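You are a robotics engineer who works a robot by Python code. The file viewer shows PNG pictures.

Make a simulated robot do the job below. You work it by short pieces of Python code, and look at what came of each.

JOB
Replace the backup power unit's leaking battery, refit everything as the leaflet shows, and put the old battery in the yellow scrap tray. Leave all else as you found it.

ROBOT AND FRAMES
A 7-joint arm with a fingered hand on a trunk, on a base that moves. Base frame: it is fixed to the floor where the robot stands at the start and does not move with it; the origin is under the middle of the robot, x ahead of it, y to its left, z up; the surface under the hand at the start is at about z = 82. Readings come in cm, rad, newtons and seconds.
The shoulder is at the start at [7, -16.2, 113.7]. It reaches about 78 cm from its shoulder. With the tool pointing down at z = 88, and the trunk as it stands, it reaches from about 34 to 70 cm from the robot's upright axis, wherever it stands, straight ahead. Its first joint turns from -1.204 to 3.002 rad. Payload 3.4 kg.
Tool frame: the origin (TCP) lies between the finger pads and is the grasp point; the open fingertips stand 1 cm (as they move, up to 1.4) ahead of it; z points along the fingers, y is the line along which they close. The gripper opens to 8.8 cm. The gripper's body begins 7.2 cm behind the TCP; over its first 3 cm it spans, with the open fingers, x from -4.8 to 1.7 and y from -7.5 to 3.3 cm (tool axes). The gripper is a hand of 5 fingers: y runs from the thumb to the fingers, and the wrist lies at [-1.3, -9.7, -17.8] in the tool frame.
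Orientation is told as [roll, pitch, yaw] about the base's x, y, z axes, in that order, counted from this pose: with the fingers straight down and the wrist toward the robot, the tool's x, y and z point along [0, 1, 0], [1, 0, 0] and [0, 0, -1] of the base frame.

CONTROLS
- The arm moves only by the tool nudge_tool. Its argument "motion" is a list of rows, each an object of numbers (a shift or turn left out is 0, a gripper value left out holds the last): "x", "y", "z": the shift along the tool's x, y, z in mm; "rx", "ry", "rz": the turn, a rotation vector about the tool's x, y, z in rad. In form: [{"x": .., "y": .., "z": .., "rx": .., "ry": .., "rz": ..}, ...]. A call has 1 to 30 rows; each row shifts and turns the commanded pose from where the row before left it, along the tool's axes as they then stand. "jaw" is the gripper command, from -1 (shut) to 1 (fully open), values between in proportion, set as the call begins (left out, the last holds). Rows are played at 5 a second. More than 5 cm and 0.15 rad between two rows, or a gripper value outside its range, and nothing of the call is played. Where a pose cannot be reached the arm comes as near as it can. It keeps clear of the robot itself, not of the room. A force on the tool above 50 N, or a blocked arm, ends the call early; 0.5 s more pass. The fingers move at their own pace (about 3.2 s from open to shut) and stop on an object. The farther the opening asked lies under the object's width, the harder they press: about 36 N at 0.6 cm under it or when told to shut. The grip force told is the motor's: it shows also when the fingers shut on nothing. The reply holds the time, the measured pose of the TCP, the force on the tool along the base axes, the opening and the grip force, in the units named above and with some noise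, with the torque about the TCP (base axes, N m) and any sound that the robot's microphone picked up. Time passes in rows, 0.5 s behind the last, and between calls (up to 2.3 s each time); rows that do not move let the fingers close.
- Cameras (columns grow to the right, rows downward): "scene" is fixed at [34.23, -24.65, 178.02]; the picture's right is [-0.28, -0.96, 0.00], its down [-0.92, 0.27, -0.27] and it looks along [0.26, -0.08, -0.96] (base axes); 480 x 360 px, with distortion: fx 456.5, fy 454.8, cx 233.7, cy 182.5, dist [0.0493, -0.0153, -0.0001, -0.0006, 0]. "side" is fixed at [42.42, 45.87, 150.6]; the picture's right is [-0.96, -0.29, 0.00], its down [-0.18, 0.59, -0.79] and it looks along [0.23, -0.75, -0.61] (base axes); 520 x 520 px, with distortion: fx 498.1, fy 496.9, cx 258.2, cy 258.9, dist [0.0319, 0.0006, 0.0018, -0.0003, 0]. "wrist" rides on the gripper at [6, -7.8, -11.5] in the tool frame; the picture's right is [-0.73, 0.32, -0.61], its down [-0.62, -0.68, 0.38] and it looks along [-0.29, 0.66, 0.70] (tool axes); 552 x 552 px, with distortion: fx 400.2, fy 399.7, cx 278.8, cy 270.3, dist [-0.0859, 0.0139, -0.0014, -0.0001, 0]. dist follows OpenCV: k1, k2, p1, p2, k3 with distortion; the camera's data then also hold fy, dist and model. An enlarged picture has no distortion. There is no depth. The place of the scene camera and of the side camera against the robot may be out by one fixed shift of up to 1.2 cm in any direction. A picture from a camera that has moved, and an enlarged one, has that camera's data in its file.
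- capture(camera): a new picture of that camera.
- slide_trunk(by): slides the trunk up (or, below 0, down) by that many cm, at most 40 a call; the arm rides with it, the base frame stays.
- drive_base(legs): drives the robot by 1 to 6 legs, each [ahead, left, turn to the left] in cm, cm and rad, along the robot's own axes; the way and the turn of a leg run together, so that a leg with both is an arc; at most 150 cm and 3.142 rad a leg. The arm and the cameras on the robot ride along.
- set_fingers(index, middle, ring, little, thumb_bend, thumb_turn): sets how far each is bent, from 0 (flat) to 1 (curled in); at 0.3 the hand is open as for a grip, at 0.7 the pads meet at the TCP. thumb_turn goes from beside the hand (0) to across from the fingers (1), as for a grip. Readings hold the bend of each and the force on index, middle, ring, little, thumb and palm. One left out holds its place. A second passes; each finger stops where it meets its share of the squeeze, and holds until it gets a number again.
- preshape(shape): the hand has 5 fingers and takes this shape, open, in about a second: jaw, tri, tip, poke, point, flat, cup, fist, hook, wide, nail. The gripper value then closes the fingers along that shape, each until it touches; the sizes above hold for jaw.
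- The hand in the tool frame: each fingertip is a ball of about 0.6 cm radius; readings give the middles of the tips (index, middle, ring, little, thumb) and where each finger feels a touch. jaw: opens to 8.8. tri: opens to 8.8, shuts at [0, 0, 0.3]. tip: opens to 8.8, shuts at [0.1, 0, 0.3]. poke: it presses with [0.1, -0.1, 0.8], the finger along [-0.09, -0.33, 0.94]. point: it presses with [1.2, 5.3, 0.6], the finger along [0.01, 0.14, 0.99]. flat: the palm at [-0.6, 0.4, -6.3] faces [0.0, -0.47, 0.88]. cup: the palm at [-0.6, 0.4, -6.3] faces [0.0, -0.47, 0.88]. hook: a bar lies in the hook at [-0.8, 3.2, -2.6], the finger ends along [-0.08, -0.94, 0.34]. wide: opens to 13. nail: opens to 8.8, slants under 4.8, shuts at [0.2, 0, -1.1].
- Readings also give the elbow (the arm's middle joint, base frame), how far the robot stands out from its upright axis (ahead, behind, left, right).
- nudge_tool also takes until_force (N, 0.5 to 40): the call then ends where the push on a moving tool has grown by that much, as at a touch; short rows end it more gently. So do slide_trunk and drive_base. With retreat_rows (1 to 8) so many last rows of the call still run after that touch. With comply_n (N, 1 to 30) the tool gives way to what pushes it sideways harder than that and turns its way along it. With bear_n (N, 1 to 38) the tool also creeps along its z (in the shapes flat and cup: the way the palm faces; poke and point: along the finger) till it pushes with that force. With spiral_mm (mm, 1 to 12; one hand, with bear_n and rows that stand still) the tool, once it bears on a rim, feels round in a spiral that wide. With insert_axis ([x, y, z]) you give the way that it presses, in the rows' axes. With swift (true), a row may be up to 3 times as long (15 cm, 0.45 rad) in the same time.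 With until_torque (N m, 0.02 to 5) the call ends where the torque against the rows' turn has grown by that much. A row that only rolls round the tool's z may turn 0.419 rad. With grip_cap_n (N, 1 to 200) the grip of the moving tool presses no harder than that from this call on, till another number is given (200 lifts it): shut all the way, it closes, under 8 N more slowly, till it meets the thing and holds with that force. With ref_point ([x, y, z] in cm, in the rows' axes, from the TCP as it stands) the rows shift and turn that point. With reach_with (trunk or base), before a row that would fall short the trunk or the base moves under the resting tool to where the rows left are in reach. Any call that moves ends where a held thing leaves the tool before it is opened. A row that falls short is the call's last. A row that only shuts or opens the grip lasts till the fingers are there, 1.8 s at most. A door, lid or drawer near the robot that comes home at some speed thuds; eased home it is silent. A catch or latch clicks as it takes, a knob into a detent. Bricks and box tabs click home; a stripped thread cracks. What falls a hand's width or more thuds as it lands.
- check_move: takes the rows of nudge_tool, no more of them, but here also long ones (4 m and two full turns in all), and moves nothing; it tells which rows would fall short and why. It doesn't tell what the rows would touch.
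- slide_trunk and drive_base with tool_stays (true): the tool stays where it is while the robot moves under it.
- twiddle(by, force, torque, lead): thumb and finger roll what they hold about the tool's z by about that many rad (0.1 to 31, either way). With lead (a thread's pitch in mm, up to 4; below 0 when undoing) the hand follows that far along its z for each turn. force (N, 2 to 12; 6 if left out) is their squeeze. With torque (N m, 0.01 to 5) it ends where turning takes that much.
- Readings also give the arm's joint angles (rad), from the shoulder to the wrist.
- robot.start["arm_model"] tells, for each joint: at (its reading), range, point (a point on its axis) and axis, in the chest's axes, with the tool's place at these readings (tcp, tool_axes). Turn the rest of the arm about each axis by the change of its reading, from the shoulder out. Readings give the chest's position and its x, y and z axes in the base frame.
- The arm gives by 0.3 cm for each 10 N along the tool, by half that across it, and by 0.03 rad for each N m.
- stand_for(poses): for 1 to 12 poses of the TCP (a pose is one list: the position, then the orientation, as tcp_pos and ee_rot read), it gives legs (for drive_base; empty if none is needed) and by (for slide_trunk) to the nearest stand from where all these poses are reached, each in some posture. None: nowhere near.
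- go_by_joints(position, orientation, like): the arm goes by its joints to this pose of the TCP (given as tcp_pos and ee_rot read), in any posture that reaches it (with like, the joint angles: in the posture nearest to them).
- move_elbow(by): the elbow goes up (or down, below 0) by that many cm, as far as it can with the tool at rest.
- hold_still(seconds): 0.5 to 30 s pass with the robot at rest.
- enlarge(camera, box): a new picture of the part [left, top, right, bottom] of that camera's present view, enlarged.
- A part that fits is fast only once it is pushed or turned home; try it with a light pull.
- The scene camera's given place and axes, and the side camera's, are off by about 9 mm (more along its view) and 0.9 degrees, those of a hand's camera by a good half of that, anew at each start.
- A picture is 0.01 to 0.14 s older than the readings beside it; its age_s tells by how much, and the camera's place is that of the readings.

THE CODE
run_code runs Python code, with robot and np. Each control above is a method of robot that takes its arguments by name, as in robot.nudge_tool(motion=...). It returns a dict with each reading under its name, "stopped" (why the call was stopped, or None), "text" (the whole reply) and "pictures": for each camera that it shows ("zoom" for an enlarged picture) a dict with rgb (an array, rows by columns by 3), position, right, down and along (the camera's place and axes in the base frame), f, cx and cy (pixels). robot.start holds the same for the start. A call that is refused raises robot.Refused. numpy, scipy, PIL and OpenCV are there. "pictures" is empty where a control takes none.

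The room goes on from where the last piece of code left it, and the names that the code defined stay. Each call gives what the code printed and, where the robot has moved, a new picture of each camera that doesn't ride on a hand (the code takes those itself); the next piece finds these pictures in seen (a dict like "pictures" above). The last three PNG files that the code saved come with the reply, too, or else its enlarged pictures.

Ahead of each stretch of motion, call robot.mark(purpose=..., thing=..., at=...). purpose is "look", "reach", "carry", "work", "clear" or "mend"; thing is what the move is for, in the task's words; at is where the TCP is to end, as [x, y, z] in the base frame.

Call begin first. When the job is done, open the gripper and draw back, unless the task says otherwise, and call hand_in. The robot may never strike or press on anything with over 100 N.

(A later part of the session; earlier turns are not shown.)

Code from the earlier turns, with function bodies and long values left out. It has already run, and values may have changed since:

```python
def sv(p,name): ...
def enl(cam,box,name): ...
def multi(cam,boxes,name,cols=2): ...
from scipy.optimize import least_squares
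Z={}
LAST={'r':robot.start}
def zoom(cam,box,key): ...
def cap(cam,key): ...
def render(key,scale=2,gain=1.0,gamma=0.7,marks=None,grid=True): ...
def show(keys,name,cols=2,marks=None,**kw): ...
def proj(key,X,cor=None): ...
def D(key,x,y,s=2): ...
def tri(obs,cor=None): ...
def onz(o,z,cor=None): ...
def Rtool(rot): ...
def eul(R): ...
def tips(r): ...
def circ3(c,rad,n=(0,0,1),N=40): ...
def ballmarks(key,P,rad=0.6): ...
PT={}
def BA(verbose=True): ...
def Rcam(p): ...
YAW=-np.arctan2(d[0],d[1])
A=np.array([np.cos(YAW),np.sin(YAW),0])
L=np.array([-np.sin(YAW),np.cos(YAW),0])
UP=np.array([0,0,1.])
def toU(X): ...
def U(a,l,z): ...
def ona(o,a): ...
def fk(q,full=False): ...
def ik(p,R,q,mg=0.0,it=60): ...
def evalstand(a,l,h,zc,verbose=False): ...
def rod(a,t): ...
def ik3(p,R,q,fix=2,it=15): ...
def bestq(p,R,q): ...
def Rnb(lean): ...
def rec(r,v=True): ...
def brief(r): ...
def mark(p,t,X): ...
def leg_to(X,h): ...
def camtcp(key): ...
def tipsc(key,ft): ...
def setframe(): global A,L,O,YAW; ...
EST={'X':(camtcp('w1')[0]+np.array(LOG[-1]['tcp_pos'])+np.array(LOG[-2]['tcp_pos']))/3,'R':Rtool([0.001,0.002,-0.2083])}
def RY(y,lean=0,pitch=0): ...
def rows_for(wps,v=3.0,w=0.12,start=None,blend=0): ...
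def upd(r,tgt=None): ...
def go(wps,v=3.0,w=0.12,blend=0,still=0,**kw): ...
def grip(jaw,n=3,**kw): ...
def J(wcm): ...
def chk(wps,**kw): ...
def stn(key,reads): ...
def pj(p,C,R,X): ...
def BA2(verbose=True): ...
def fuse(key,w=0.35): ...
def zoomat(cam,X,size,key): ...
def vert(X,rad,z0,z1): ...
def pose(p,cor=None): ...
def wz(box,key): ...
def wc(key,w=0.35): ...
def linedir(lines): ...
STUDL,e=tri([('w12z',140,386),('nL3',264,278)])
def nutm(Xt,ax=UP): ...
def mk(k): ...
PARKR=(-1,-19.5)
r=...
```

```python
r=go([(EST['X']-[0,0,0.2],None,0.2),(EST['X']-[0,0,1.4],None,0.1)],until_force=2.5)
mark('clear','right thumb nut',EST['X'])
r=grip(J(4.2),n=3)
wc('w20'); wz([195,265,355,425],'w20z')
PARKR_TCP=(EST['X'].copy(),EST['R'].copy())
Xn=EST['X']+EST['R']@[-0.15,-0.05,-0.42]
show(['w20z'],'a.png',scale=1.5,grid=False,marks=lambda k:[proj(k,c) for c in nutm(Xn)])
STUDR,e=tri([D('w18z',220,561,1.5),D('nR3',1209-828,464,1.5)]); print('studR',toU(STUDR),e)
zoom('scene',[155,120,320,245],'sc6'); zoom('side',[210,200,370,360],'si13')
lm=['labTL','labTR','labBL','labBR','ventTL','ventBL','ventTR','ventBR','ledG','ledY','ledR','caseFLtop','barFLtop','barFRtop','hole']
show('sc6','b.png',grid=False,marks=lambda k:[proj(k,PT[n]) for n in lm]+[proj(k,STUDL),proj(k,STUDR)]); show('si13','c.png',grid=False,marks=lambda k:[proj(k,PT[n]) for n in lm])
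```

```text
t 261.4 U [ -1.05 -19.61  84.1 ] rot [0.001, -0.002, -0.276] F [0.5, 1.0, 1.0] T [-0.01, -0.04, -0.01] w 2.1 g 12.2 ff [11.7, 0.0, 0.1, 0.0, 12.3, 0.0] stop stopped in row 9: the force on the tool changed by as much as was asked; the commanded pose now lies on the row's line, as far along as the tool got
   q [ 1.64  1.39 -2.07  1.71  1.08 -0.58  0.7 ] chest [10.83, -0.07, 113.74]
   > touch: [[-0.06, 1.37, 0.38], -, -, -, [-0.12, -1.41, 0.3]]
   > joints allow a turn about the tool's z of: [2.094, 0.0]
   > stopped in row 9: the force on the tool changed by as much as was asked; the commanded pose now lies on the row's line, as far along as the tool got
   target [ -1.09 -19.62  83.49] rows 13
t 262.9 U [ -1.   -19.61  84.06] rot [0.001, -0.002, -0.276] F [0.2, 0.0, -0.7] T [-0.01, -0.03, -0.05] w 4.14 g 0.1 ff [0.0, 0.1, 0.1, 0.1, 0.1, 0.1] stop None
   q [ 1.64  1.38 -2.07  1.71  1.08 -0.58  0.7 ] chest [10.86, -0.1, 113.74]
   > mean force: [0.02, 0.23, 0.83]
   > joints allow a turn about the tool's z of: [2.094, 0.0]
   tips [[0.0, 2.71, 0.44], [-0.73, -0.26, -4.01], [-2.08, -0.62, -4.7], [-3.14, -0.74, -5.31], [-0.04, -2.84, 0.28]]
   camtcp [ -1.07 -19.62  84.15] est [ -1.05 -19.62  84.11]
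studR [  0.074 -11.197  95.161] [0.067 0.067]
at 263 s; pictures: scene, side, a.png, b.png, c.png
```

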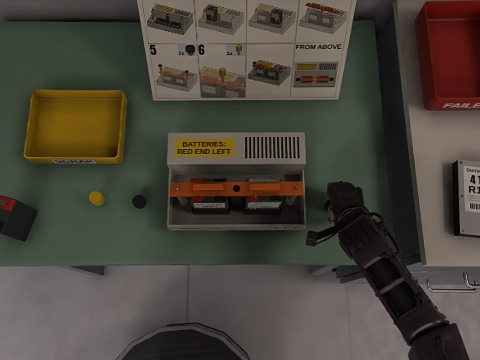

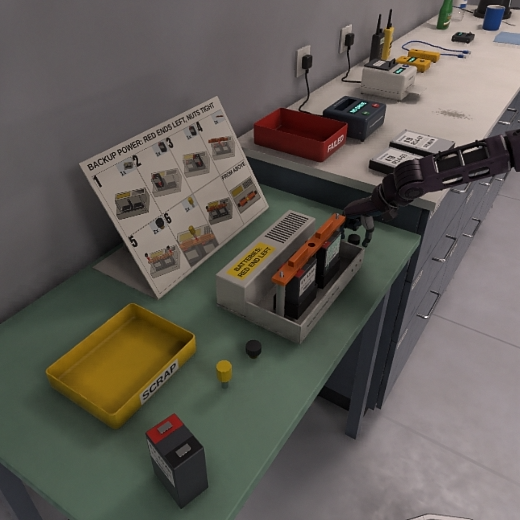

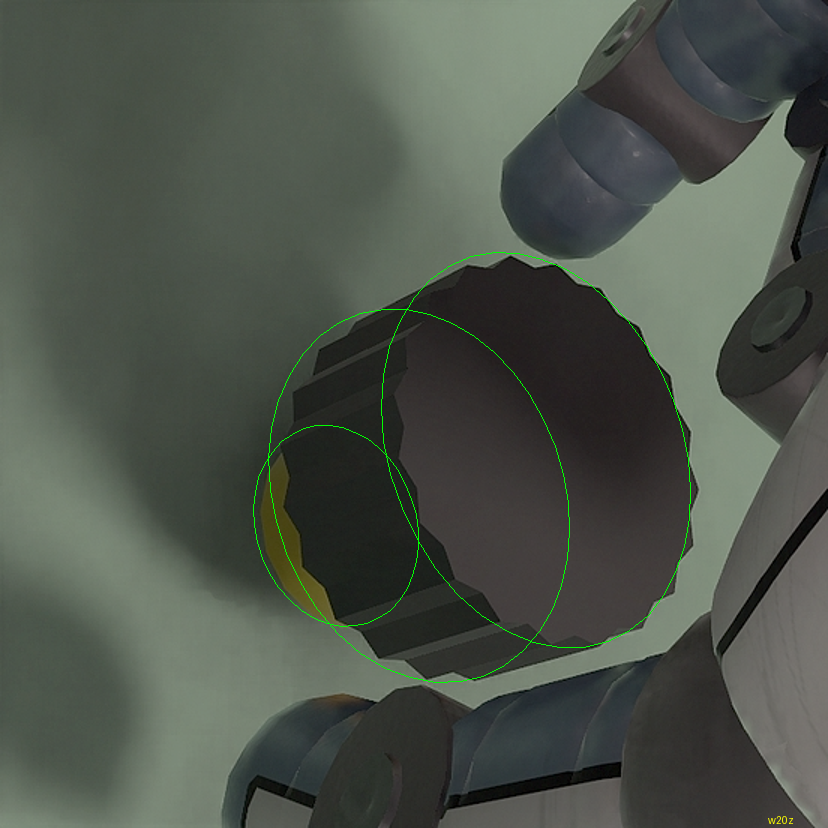

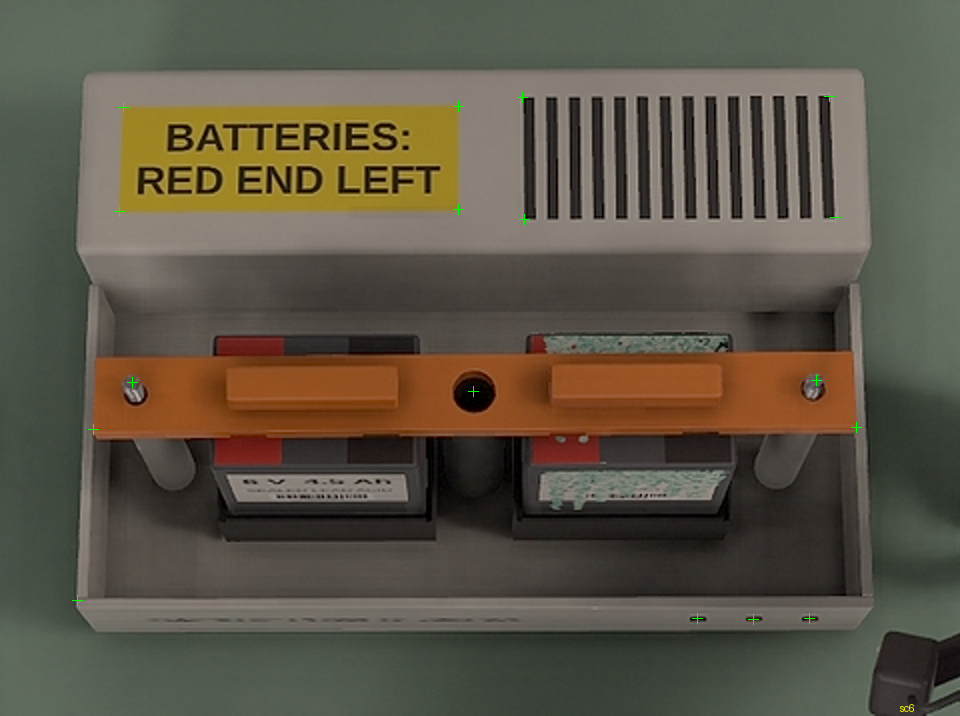

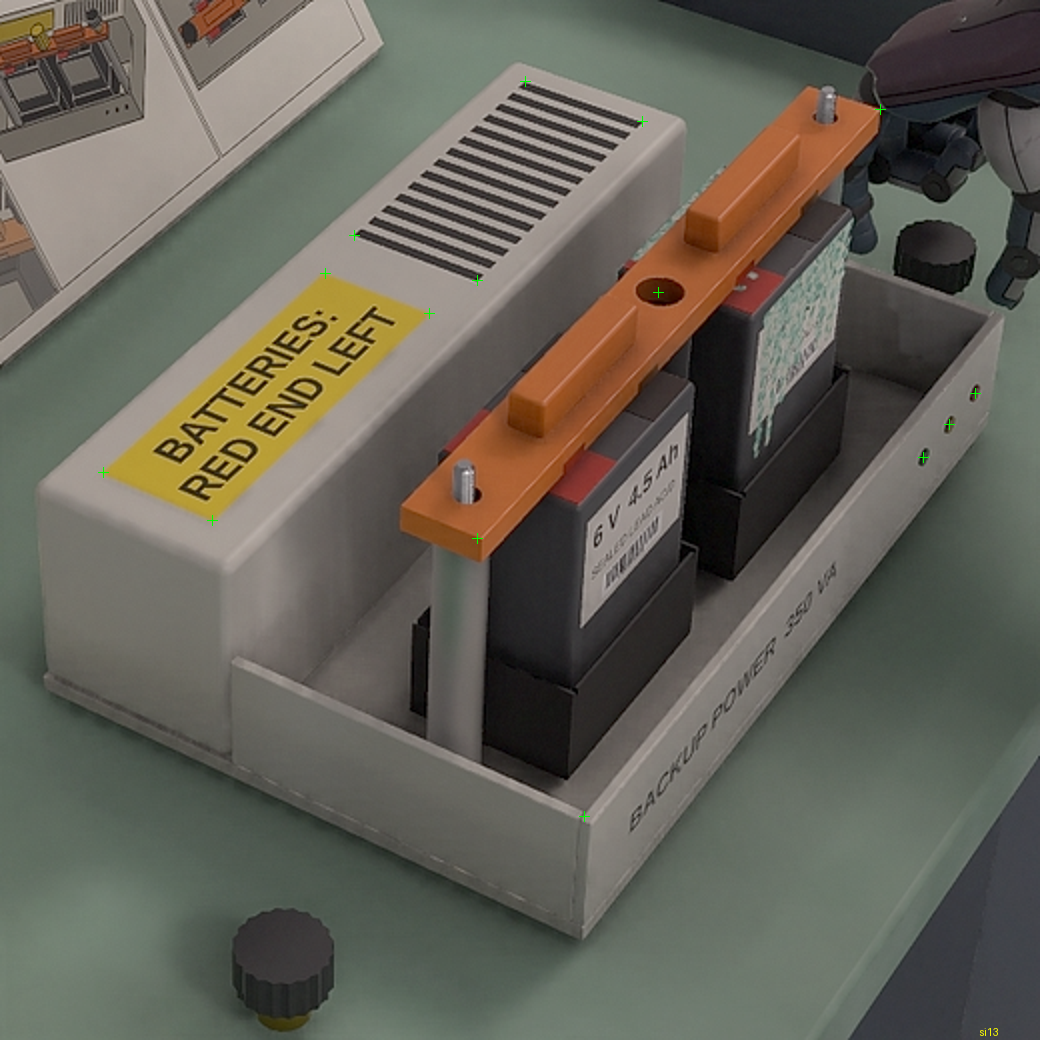

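```python
u=toU(EST['X']); XB=U(0.0,-0.03,94.03)
mark('reach','orange clamp bar',XB)
r=go([(U(u[0],u[1],87.5),None,1.8),(U(-1,-19,96),),(U(0,-13,99.5),),(U(0,-3,99.5),),(U(0,0,98),)],v=3.5,blend=1)
r=rec(robot.preshape(shape='tri'),False); upd(r,(EST['X'],EST['R']))
wc('w21')
r=go([(XB,RY(YAW))],v=0.8,jaw=J(4.0)); print(r['fingertips'])
wc('w22'); wz([195,245,395,445],'w22z'); zoomat('side',U(0,0,94.5),50,'b0')
def mk(k): return ballmarks(k,(EST['X']+np.array(LAST['r']['fingertips'])@EST['R'].T)[[0,1,4]])+[proj(k,circ3(PT['hole'],0.72))]
show(['w22z','b0'],'a.png',scale=1.5,grid=False,marks=mk)
```

```text
t 265.8 U [-0.06 -0.11 98.17] rot [-0.002, 0.001, -0.285] F [-0.4, -0.1, -0.6] T [-0.02, -0.02, 0.01] w 4.14 g 0.1 ff [0.0, 0.0, 0.0, 0.0, 0.0, 0.1] stop None
   q [ 1.87  1.05 -1.87  2.06  1.08 -1.19  1.21] chest [10.95, 0.02, 113.91]
   > joints allow a turn about the tool's z of: [1.396, -1.92]
   target [ 0.  0. 98.] rows 12
   camtcp [-0.01 -0.01 98.03] est [-0.02 -0.02 98.06]
t 268.3 U [ 0.1  -0.02 93.96] rot [0.0, 0.001, -0.285] F [0.6, -0.2, -0.2] T [-0.02, 0.03, 0.0] w 3.93 g 0.1 ff [0.0, 0.0, 0.1, 0.0, 0.0, 0.0] stop None
   q [ 1.77  1.04 -1.9   2.05  0.96 -1.13  1.27] chest [10.93, -0.01, 113.91]
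   > joints allow a turn about the tool's z of: [1.571, -1.92]
   target [-0.   -0.03 94.03] rows 6
[[0.73, 2.51, 0.32], [-0.72, 2.56, 0.38], [-2.08, -0.62, -4.7], [-3.11, -0.63, -5.24], [0.0, -2.59, 0.33]]
   camtcp [ 0.26 -0.16 94.09] est [ 0.11 -0.07 94.04]
at 268 s; pictures: scene, side, a.png
```

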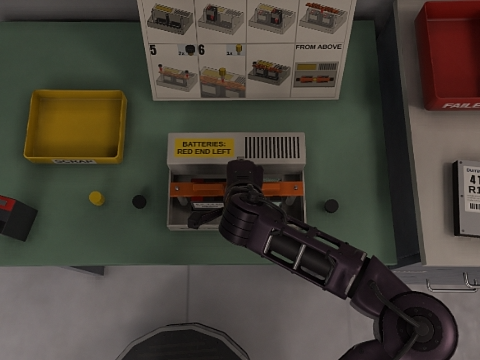

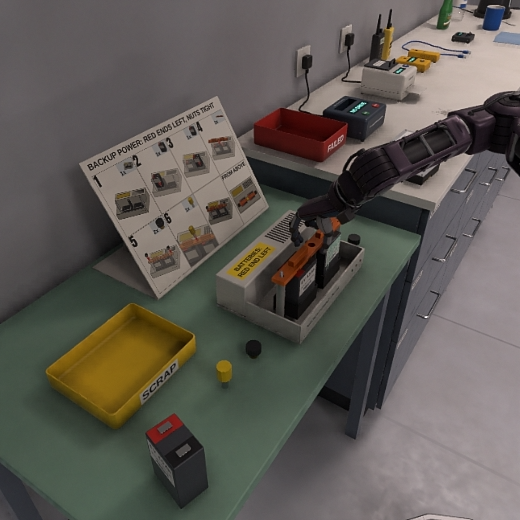

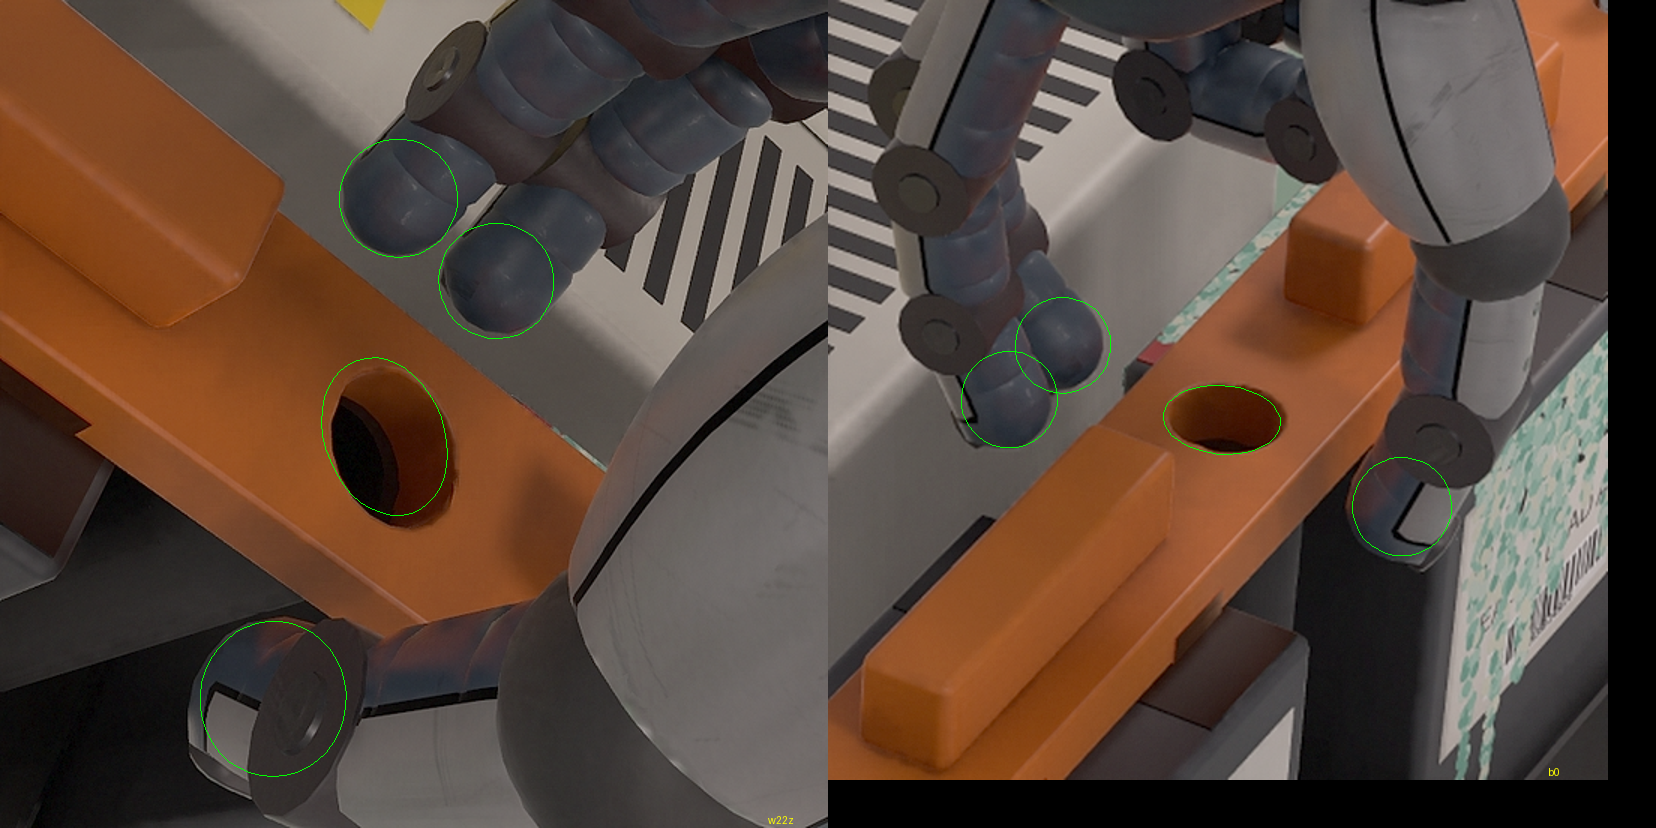

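```python
PARKB=(9.6,0)
r=grip(-1,n=4,grip_cap_n=14)
BAR_TCP=(EST['X'].copy(),EST['R'].copy()); wc('w23')
mark('carry','orange clamp bar',U(*PARKB,91.6))
if min(r['finger forces'][0],r['finger forces'][1],r['finger forces'][4])>2 and np.linalg.norm(r['force'])<8:
    r=go([(EST['X']+[0,0,3.3],)],v=0.55,until_force=8); print(r['fingertips'])
wc('w24'); zoom('side',[250,180,370,300],'b1')
show('w24','a.png',grid=False); show('b1','b.png',grid=False)
```

```text
t 270.5 U [ 0.1  -0.02 93.96] rot [0.0, 0.001, -0.285] F [-0.1, -0.3, 0.4] T [-0.01, 0.0, 0.01] w 2.03 g 14.3 ff [6.8, 6.3, 0.0, 0.0, 13.3, 0.1] stop None
   q [ 1.77  1.04 -1.9   2.05  0.96 -1.13  1.27] chest [10.94, -0.02, 113.91]
   > mean force: [-0.03, -0.02, 0.23]
   > touch: [[0.69, 1.3, 0.35], [-0.78, 1.21, 0.29], -, -, [0.0, -1.38, 0.2]]
   > joints allow a turn about the tool's z of: [1.571, -1.92]
   tips [[0.7, 1.69, 0.31], [-0.75, 1.62, 0.32], [-2.08, -0.51, -5.29], [-3.02, -0.62, -5.86], [-0.03, -1.81, 0.22]]
   camtcp [ 0.25 -0.16 94.08] est [ 0.16 -0.09 94.04]
t 272.6 U [ 0.08  0.08 96.73] rot [-0.001, 0.0, -0.281] F [2.2, 5.3, -3.0] T [-0.03, 0.02, 0.0] w 1.98 g 13.9 ff [6.4, 5.9, 0.0, 0.1, 12.4, 0.1] stop stopped in row 6: the force on the tool changed by as much as was asked; the commanded pose now lies on the row's line, as far along as the tool got
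   q [ 1.82  1.05 -1.86  2.06  1.04 -1.18  1.22] chest [11.01, 0.04, 113.85]
   > touch: [[0.71, 1.2, 0.31], [-0.76, 1.17, 0.32], -, -, [0.06, -1.48, 0.28]]
   > joints allow a turn about the tool's z of: [1.396, -1.92]
   > stopped in row 6: the force on the tool changed by as much as was asked; the commanded pose now lies on the row's line, as far along as the tool got
   target [ 0.16 -0.09 97.34] rows 6
[[0.66, 1.6, 0.45], [-0.75, 1.62, 0.32], [-2.07, -0.35, -5.52], [-3.12, -0.45, -5.85], [0.13, -1.78, 0.32]]
   camtcp [ 0.19  0.23 96.77] est [ 0.12  0.13 96.74]
at 273 s; pictures: scene, side, a.png, b.png
```

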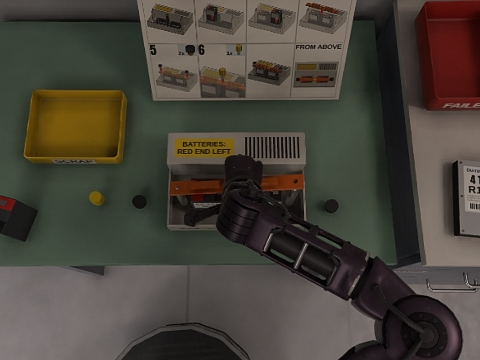

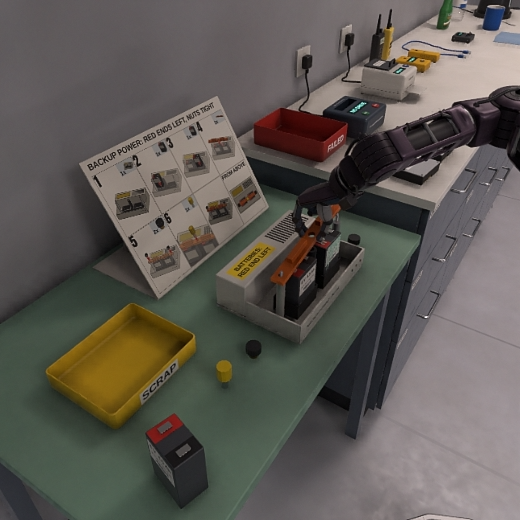

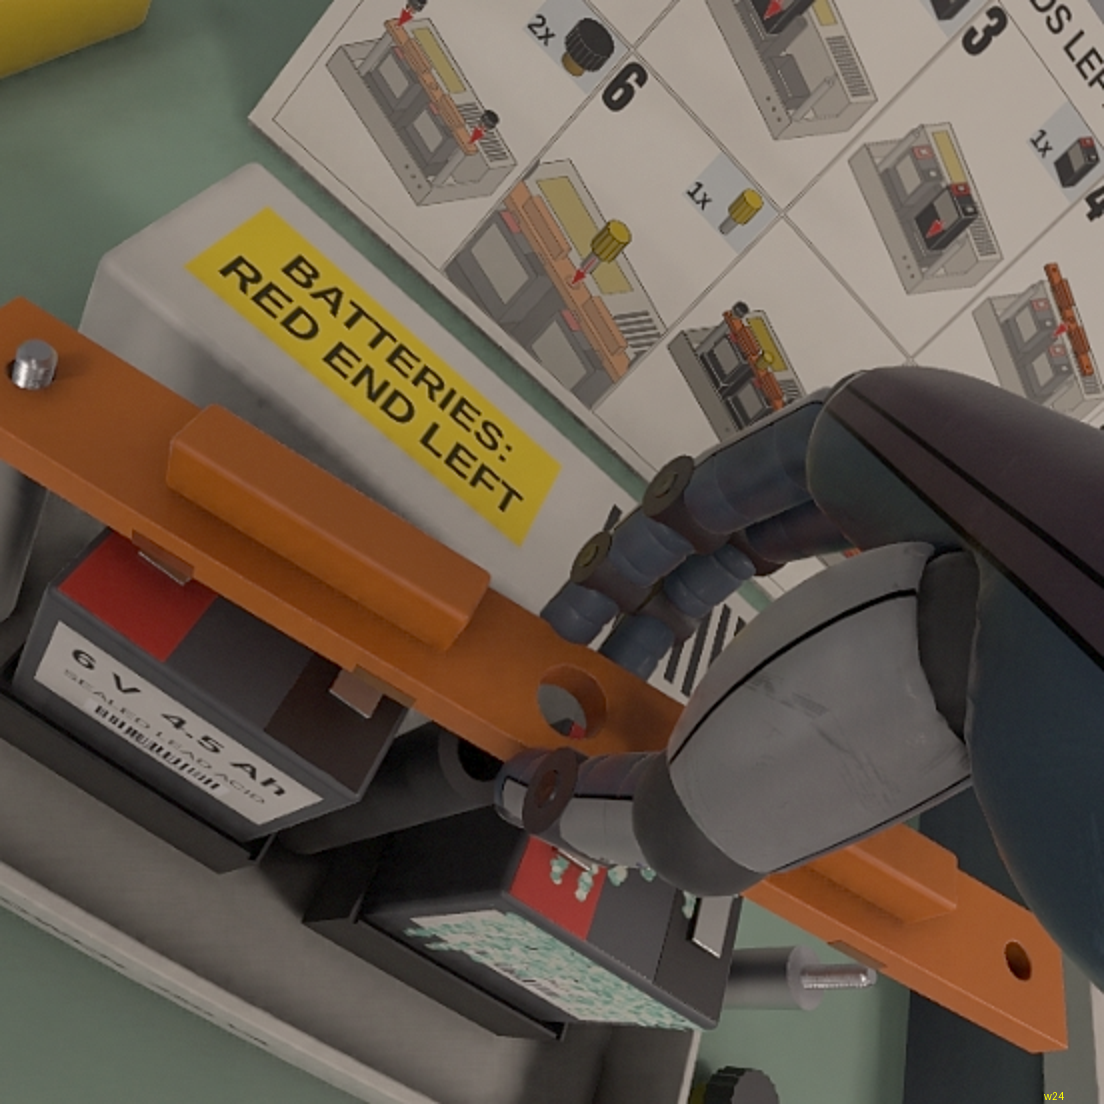

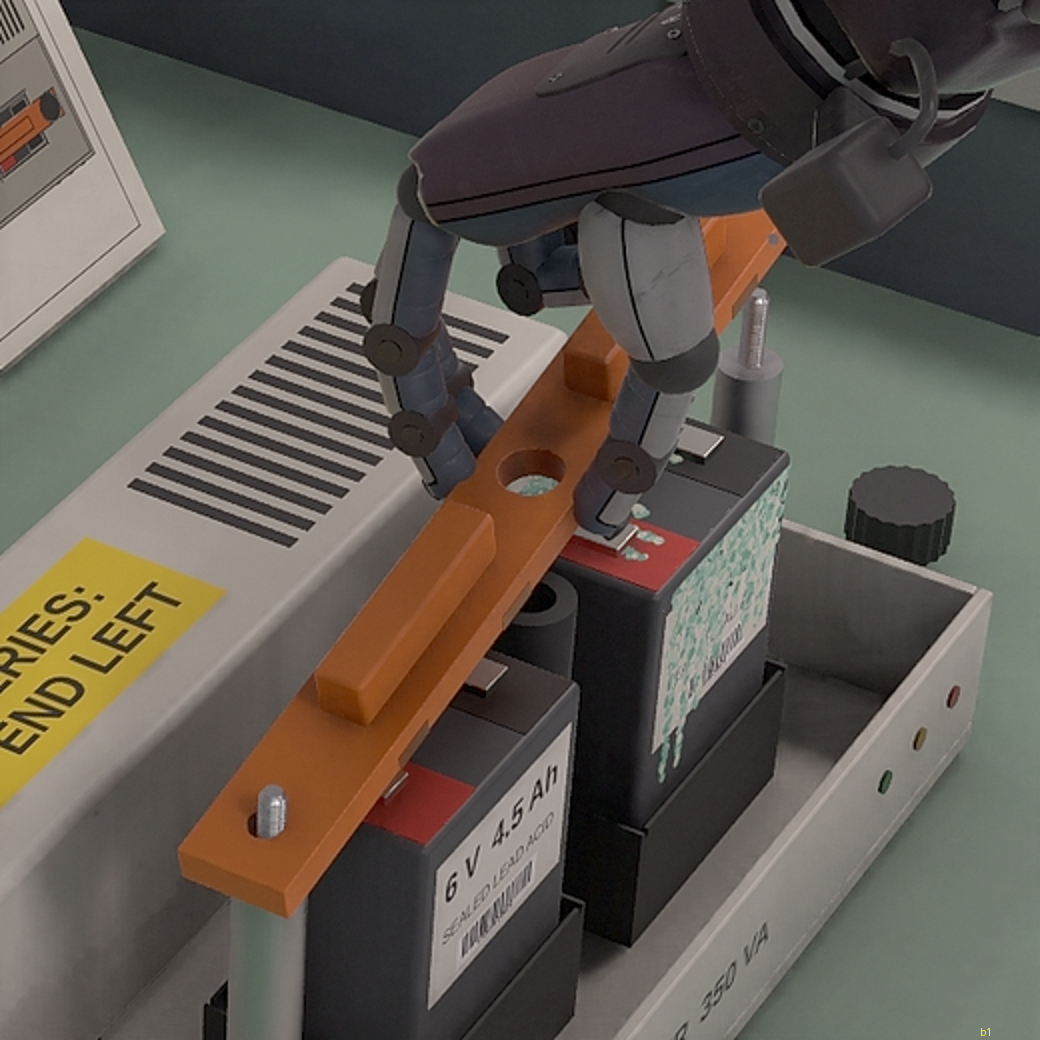

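```python
wz([0,135,100,235],'w24a'); wz([450,430,550,530],'w24b'); wz([230,300,330,400],'w24c'); zoomat('side',U(0,11.17,94.5),30,'b2'); zoom('scene',[160,170,200,200],'b3'); zoom('scene',[277,165,317,195],'b4')
show(['w24a','w24b','w24c','b2'],'a.png',scale=1.5,grid=False); show(['b3','b4'],'b.png',scale=1.5,grid=False)
```

```text
at 273 s; pictures: a.png, b.png
```

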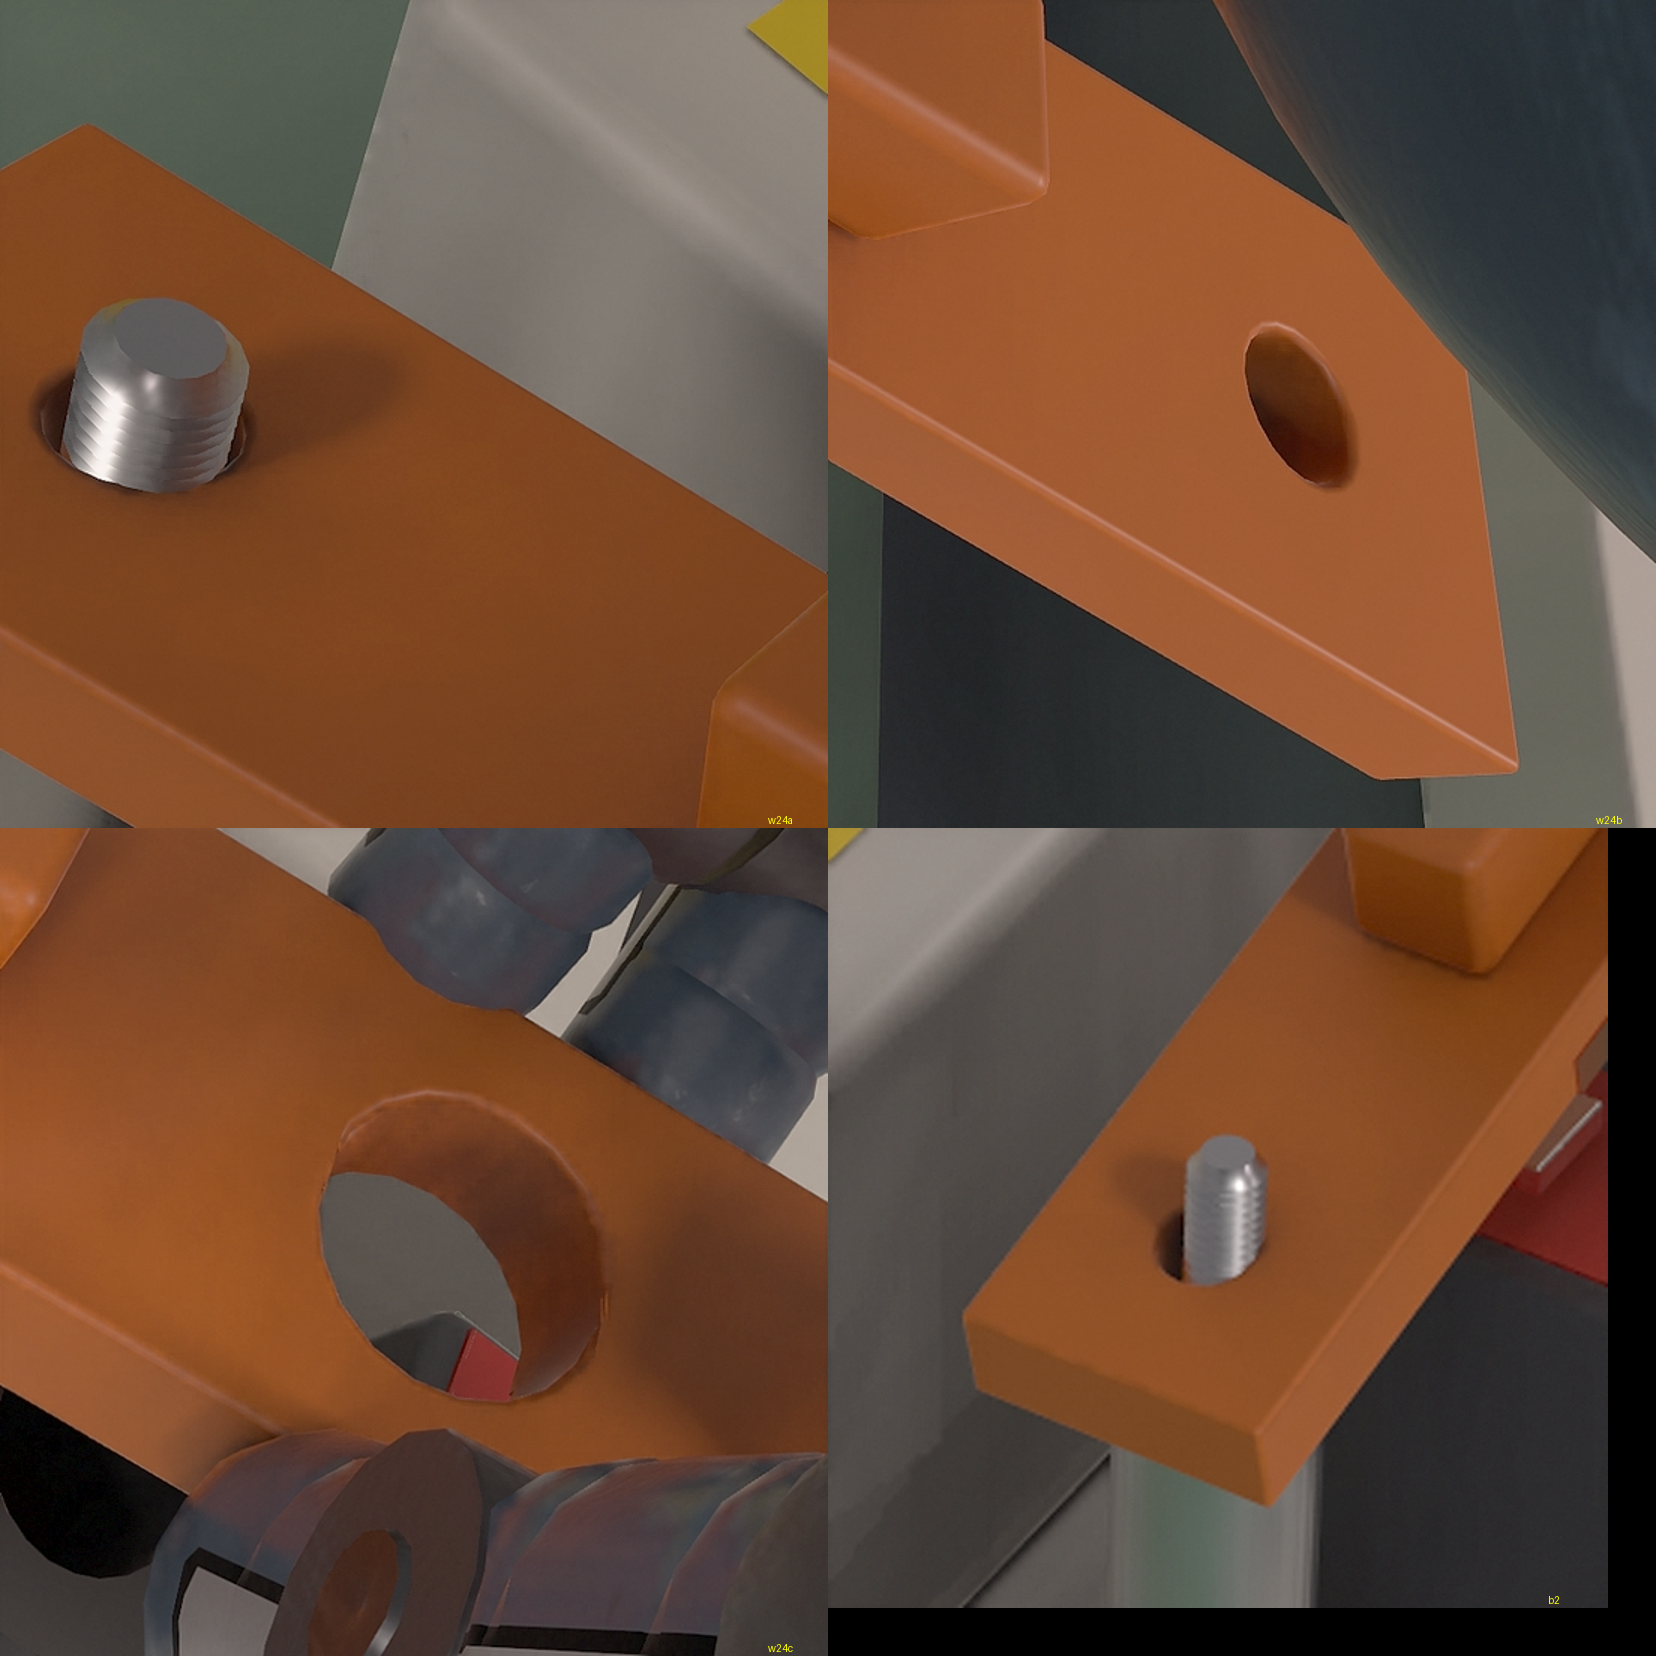

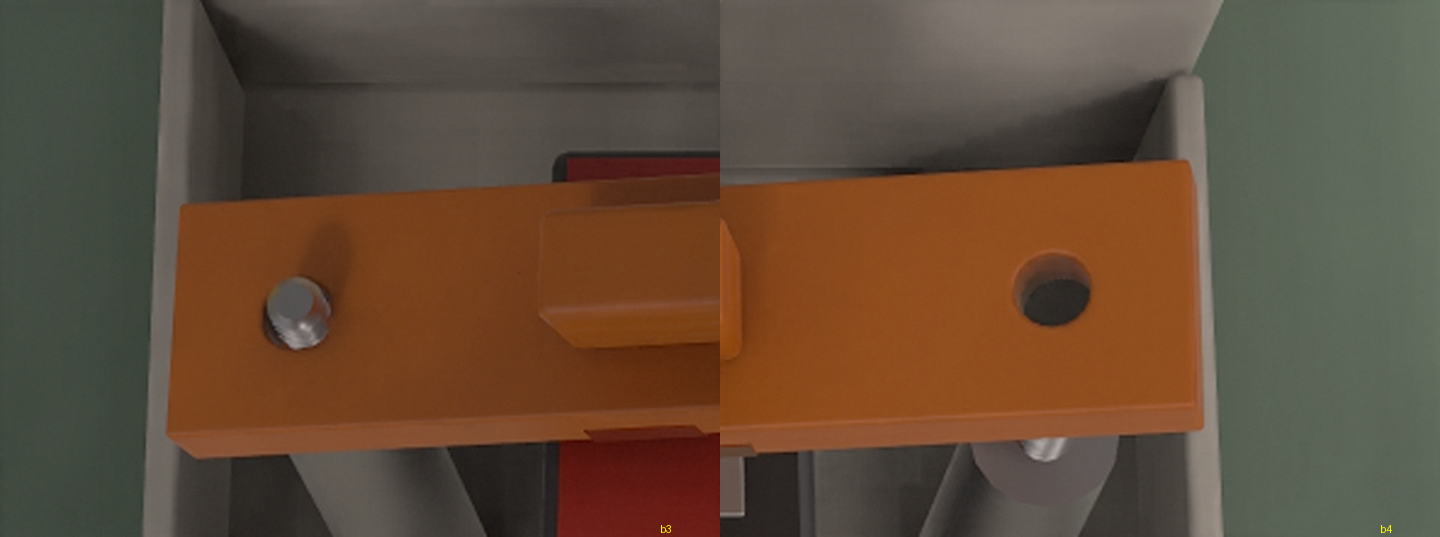

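```python
BM={'hL':(0,11.18,0),'hR':(0,-11.18,0),'hC':(0,0,0),'FLt':(-1.25,12.56,0),'BLt':(1.25,12.56,0),'FRt':(-1.25,-12.56,0),'BRt':(1.25,-12.56,0),'FLb':(-1.27,12.56,-.84),'FRb':(-1.27,-12.56,-.84),'BLb':(1.27,12.56,-.84)}
def RU(): return np.c_[A,L,UP]
def fitrigid(M,obs,X0,Ri=None):
    Ri=RU() if Ri is None else Ri
    def f(x):
        R=Ri@rod(x[3:],1); r=[]
        for n,o in obs:
            uv,dep=pj(Z[o[0]],*pose(Z[o[0]]),x[:3]+R@np.array(M[n])); r+=list((uv[0]-np.array(o[1:]))/Z[o[0]]['f']*dep[0])
        return np.array(r)
    s=least_squares(f,np.r_[X0,0,0,0]); print('fit',np.round(toU(s.x[:3]),2),'rot',s.x[3:],'res',np.round(np.linalg.norm(s.fun.reshape(-1,2),axis=1),2))
    return s.x[:3],Ri@rod(s.x[3:],1)
s=1.5
obs=[('hL',D('w24a',143,420,s)),('BLt',D('w24a',88,123,s)),('hR',D('w24b',1297-828,405,s)),('FRt',D('w24b',1518-828,770,s)),('FRb',D('w24b',1377-828,779,s)),('hC',D('w24c',461,1246-828,s)),
('hL',D('b2',1212-828,1247-828,s)),('FLt',D('b2',1256-828,1435-828,s)),('BLt',D('b2',963-828,1317-828,s)),('FLb',D('b2',1271-828,1507-828,s)),
('FLt',D('b3',167,436,s)),('BLt',D('b3',181,206,s)),('hR',D('b4',1053-720,288,s)),('FRt',D('b4',1198-720,402,s)),('BRt',D('b4',1189-720,160,s)),('hC',D('b1',531,473))]
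BX,BR=fitrigid(BM,obs,U(0,0,96.5))
for n in ('hL','hR'): print(n,toU(BX+BR@BM[n]),toU(BX+BR@(np.array(BM[n])-[0,0,.84])))
SL2,e=tri([D('w24a',171,338,s),D('b2',1228-828,1153-828,s),D('b3',293,299,s)]); print('stud',toU(SL2),e)
print('bar in tool',EST['R'].T@(BX-EST['X']))
```

```text
fit [ 0.01  0.33 96.73] rot [-0.222  0.028 -0.012] res [0.04 0.07 0.01 0.04 0.03 0.02 0.05 0.02 0.01 0.02 0.06 0.04 0.04 0.02 0.04 0.04]
hL [ 0.109 11.239 94.271] [ 0.084 11.055 93.452]
hR [ -0.084 -10.571  99.194] [ -0.109 -10.756  98.375]
stud [ 0.02  11.16  95.145] [0.042 0.019 0.047]
bar in tool [ 0.205 -0.107  0.012]
at 273 s; pictures: none, as the robot has not moved
```

```python
piv=BX+BR@np.array([0,11.18,-0.42]); Rc=rod(A,0.115)
Xn=piv+Rc@(EST['X']-piv)+0.10*L-0.05*A
mark('mend','orange clamp bar',Xn)
r=go([(Xn,Rc@EST['R'])],v=0.35,w=0.03,still=3,grip_cap_n=24); print(r['fingertips'])
wc('w25'); wz([0,135,100,235],'w25a'); wz([450,430,550,530],'w25b'); wz([230,300,330,400],'w25c'); zoomat('side',U(0,11.17,94.5),30,'b5'); zoom('scene',[160,170,200,200],'b6'); zoom('scene',[277,165,317,195],'b7')
show(['w25a','w25b','w25c','b5'],'a.png',scale=1.5,grid=False); show(['b6','b7'],'b.png',scale=1.5,grid=False)
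```

```text
t 274.1 U [ 0.15 -0.16 95.62] rot [0.112, 0.0, -0.28] F [1.5, 1.5, -1.3] T [-0.05, -0.02, -0.06] w 1.62 g 23.7 ff [12.6, 11.5, 0.0, 0.0, 23.2, 0.0] stop None
   q [ 1.77  1.11 -1.84  2.05  1.05 -1.05  1.22] chest [10.9, 0.09, 113.98]
   > mean force: [1.26, 0.67, -1.68]
   > touch: [[0.93, 1.2, 0.35], [-0.55, 1.22, 0.25], -, -, [0.22, -1.4, 0.27]]
   > joints allow a turn about the tool's z of: [1.745, -1.92]
   target [ 0.07 -0.03 95.46] rows 7
[[0.9, 1.45, 0.47], [-0.63, 1.45, 0.34], [-2.07, -0.35, -5.52], [-3.12, -0.45, -5.85], [0.05, -1.68, 0.18]]
   camtcp [-0.03 -0.37 95.59] est [ 0.05 -0.17 95.54]
at 274 s; pictures: scene, side, a.png, b.png
```

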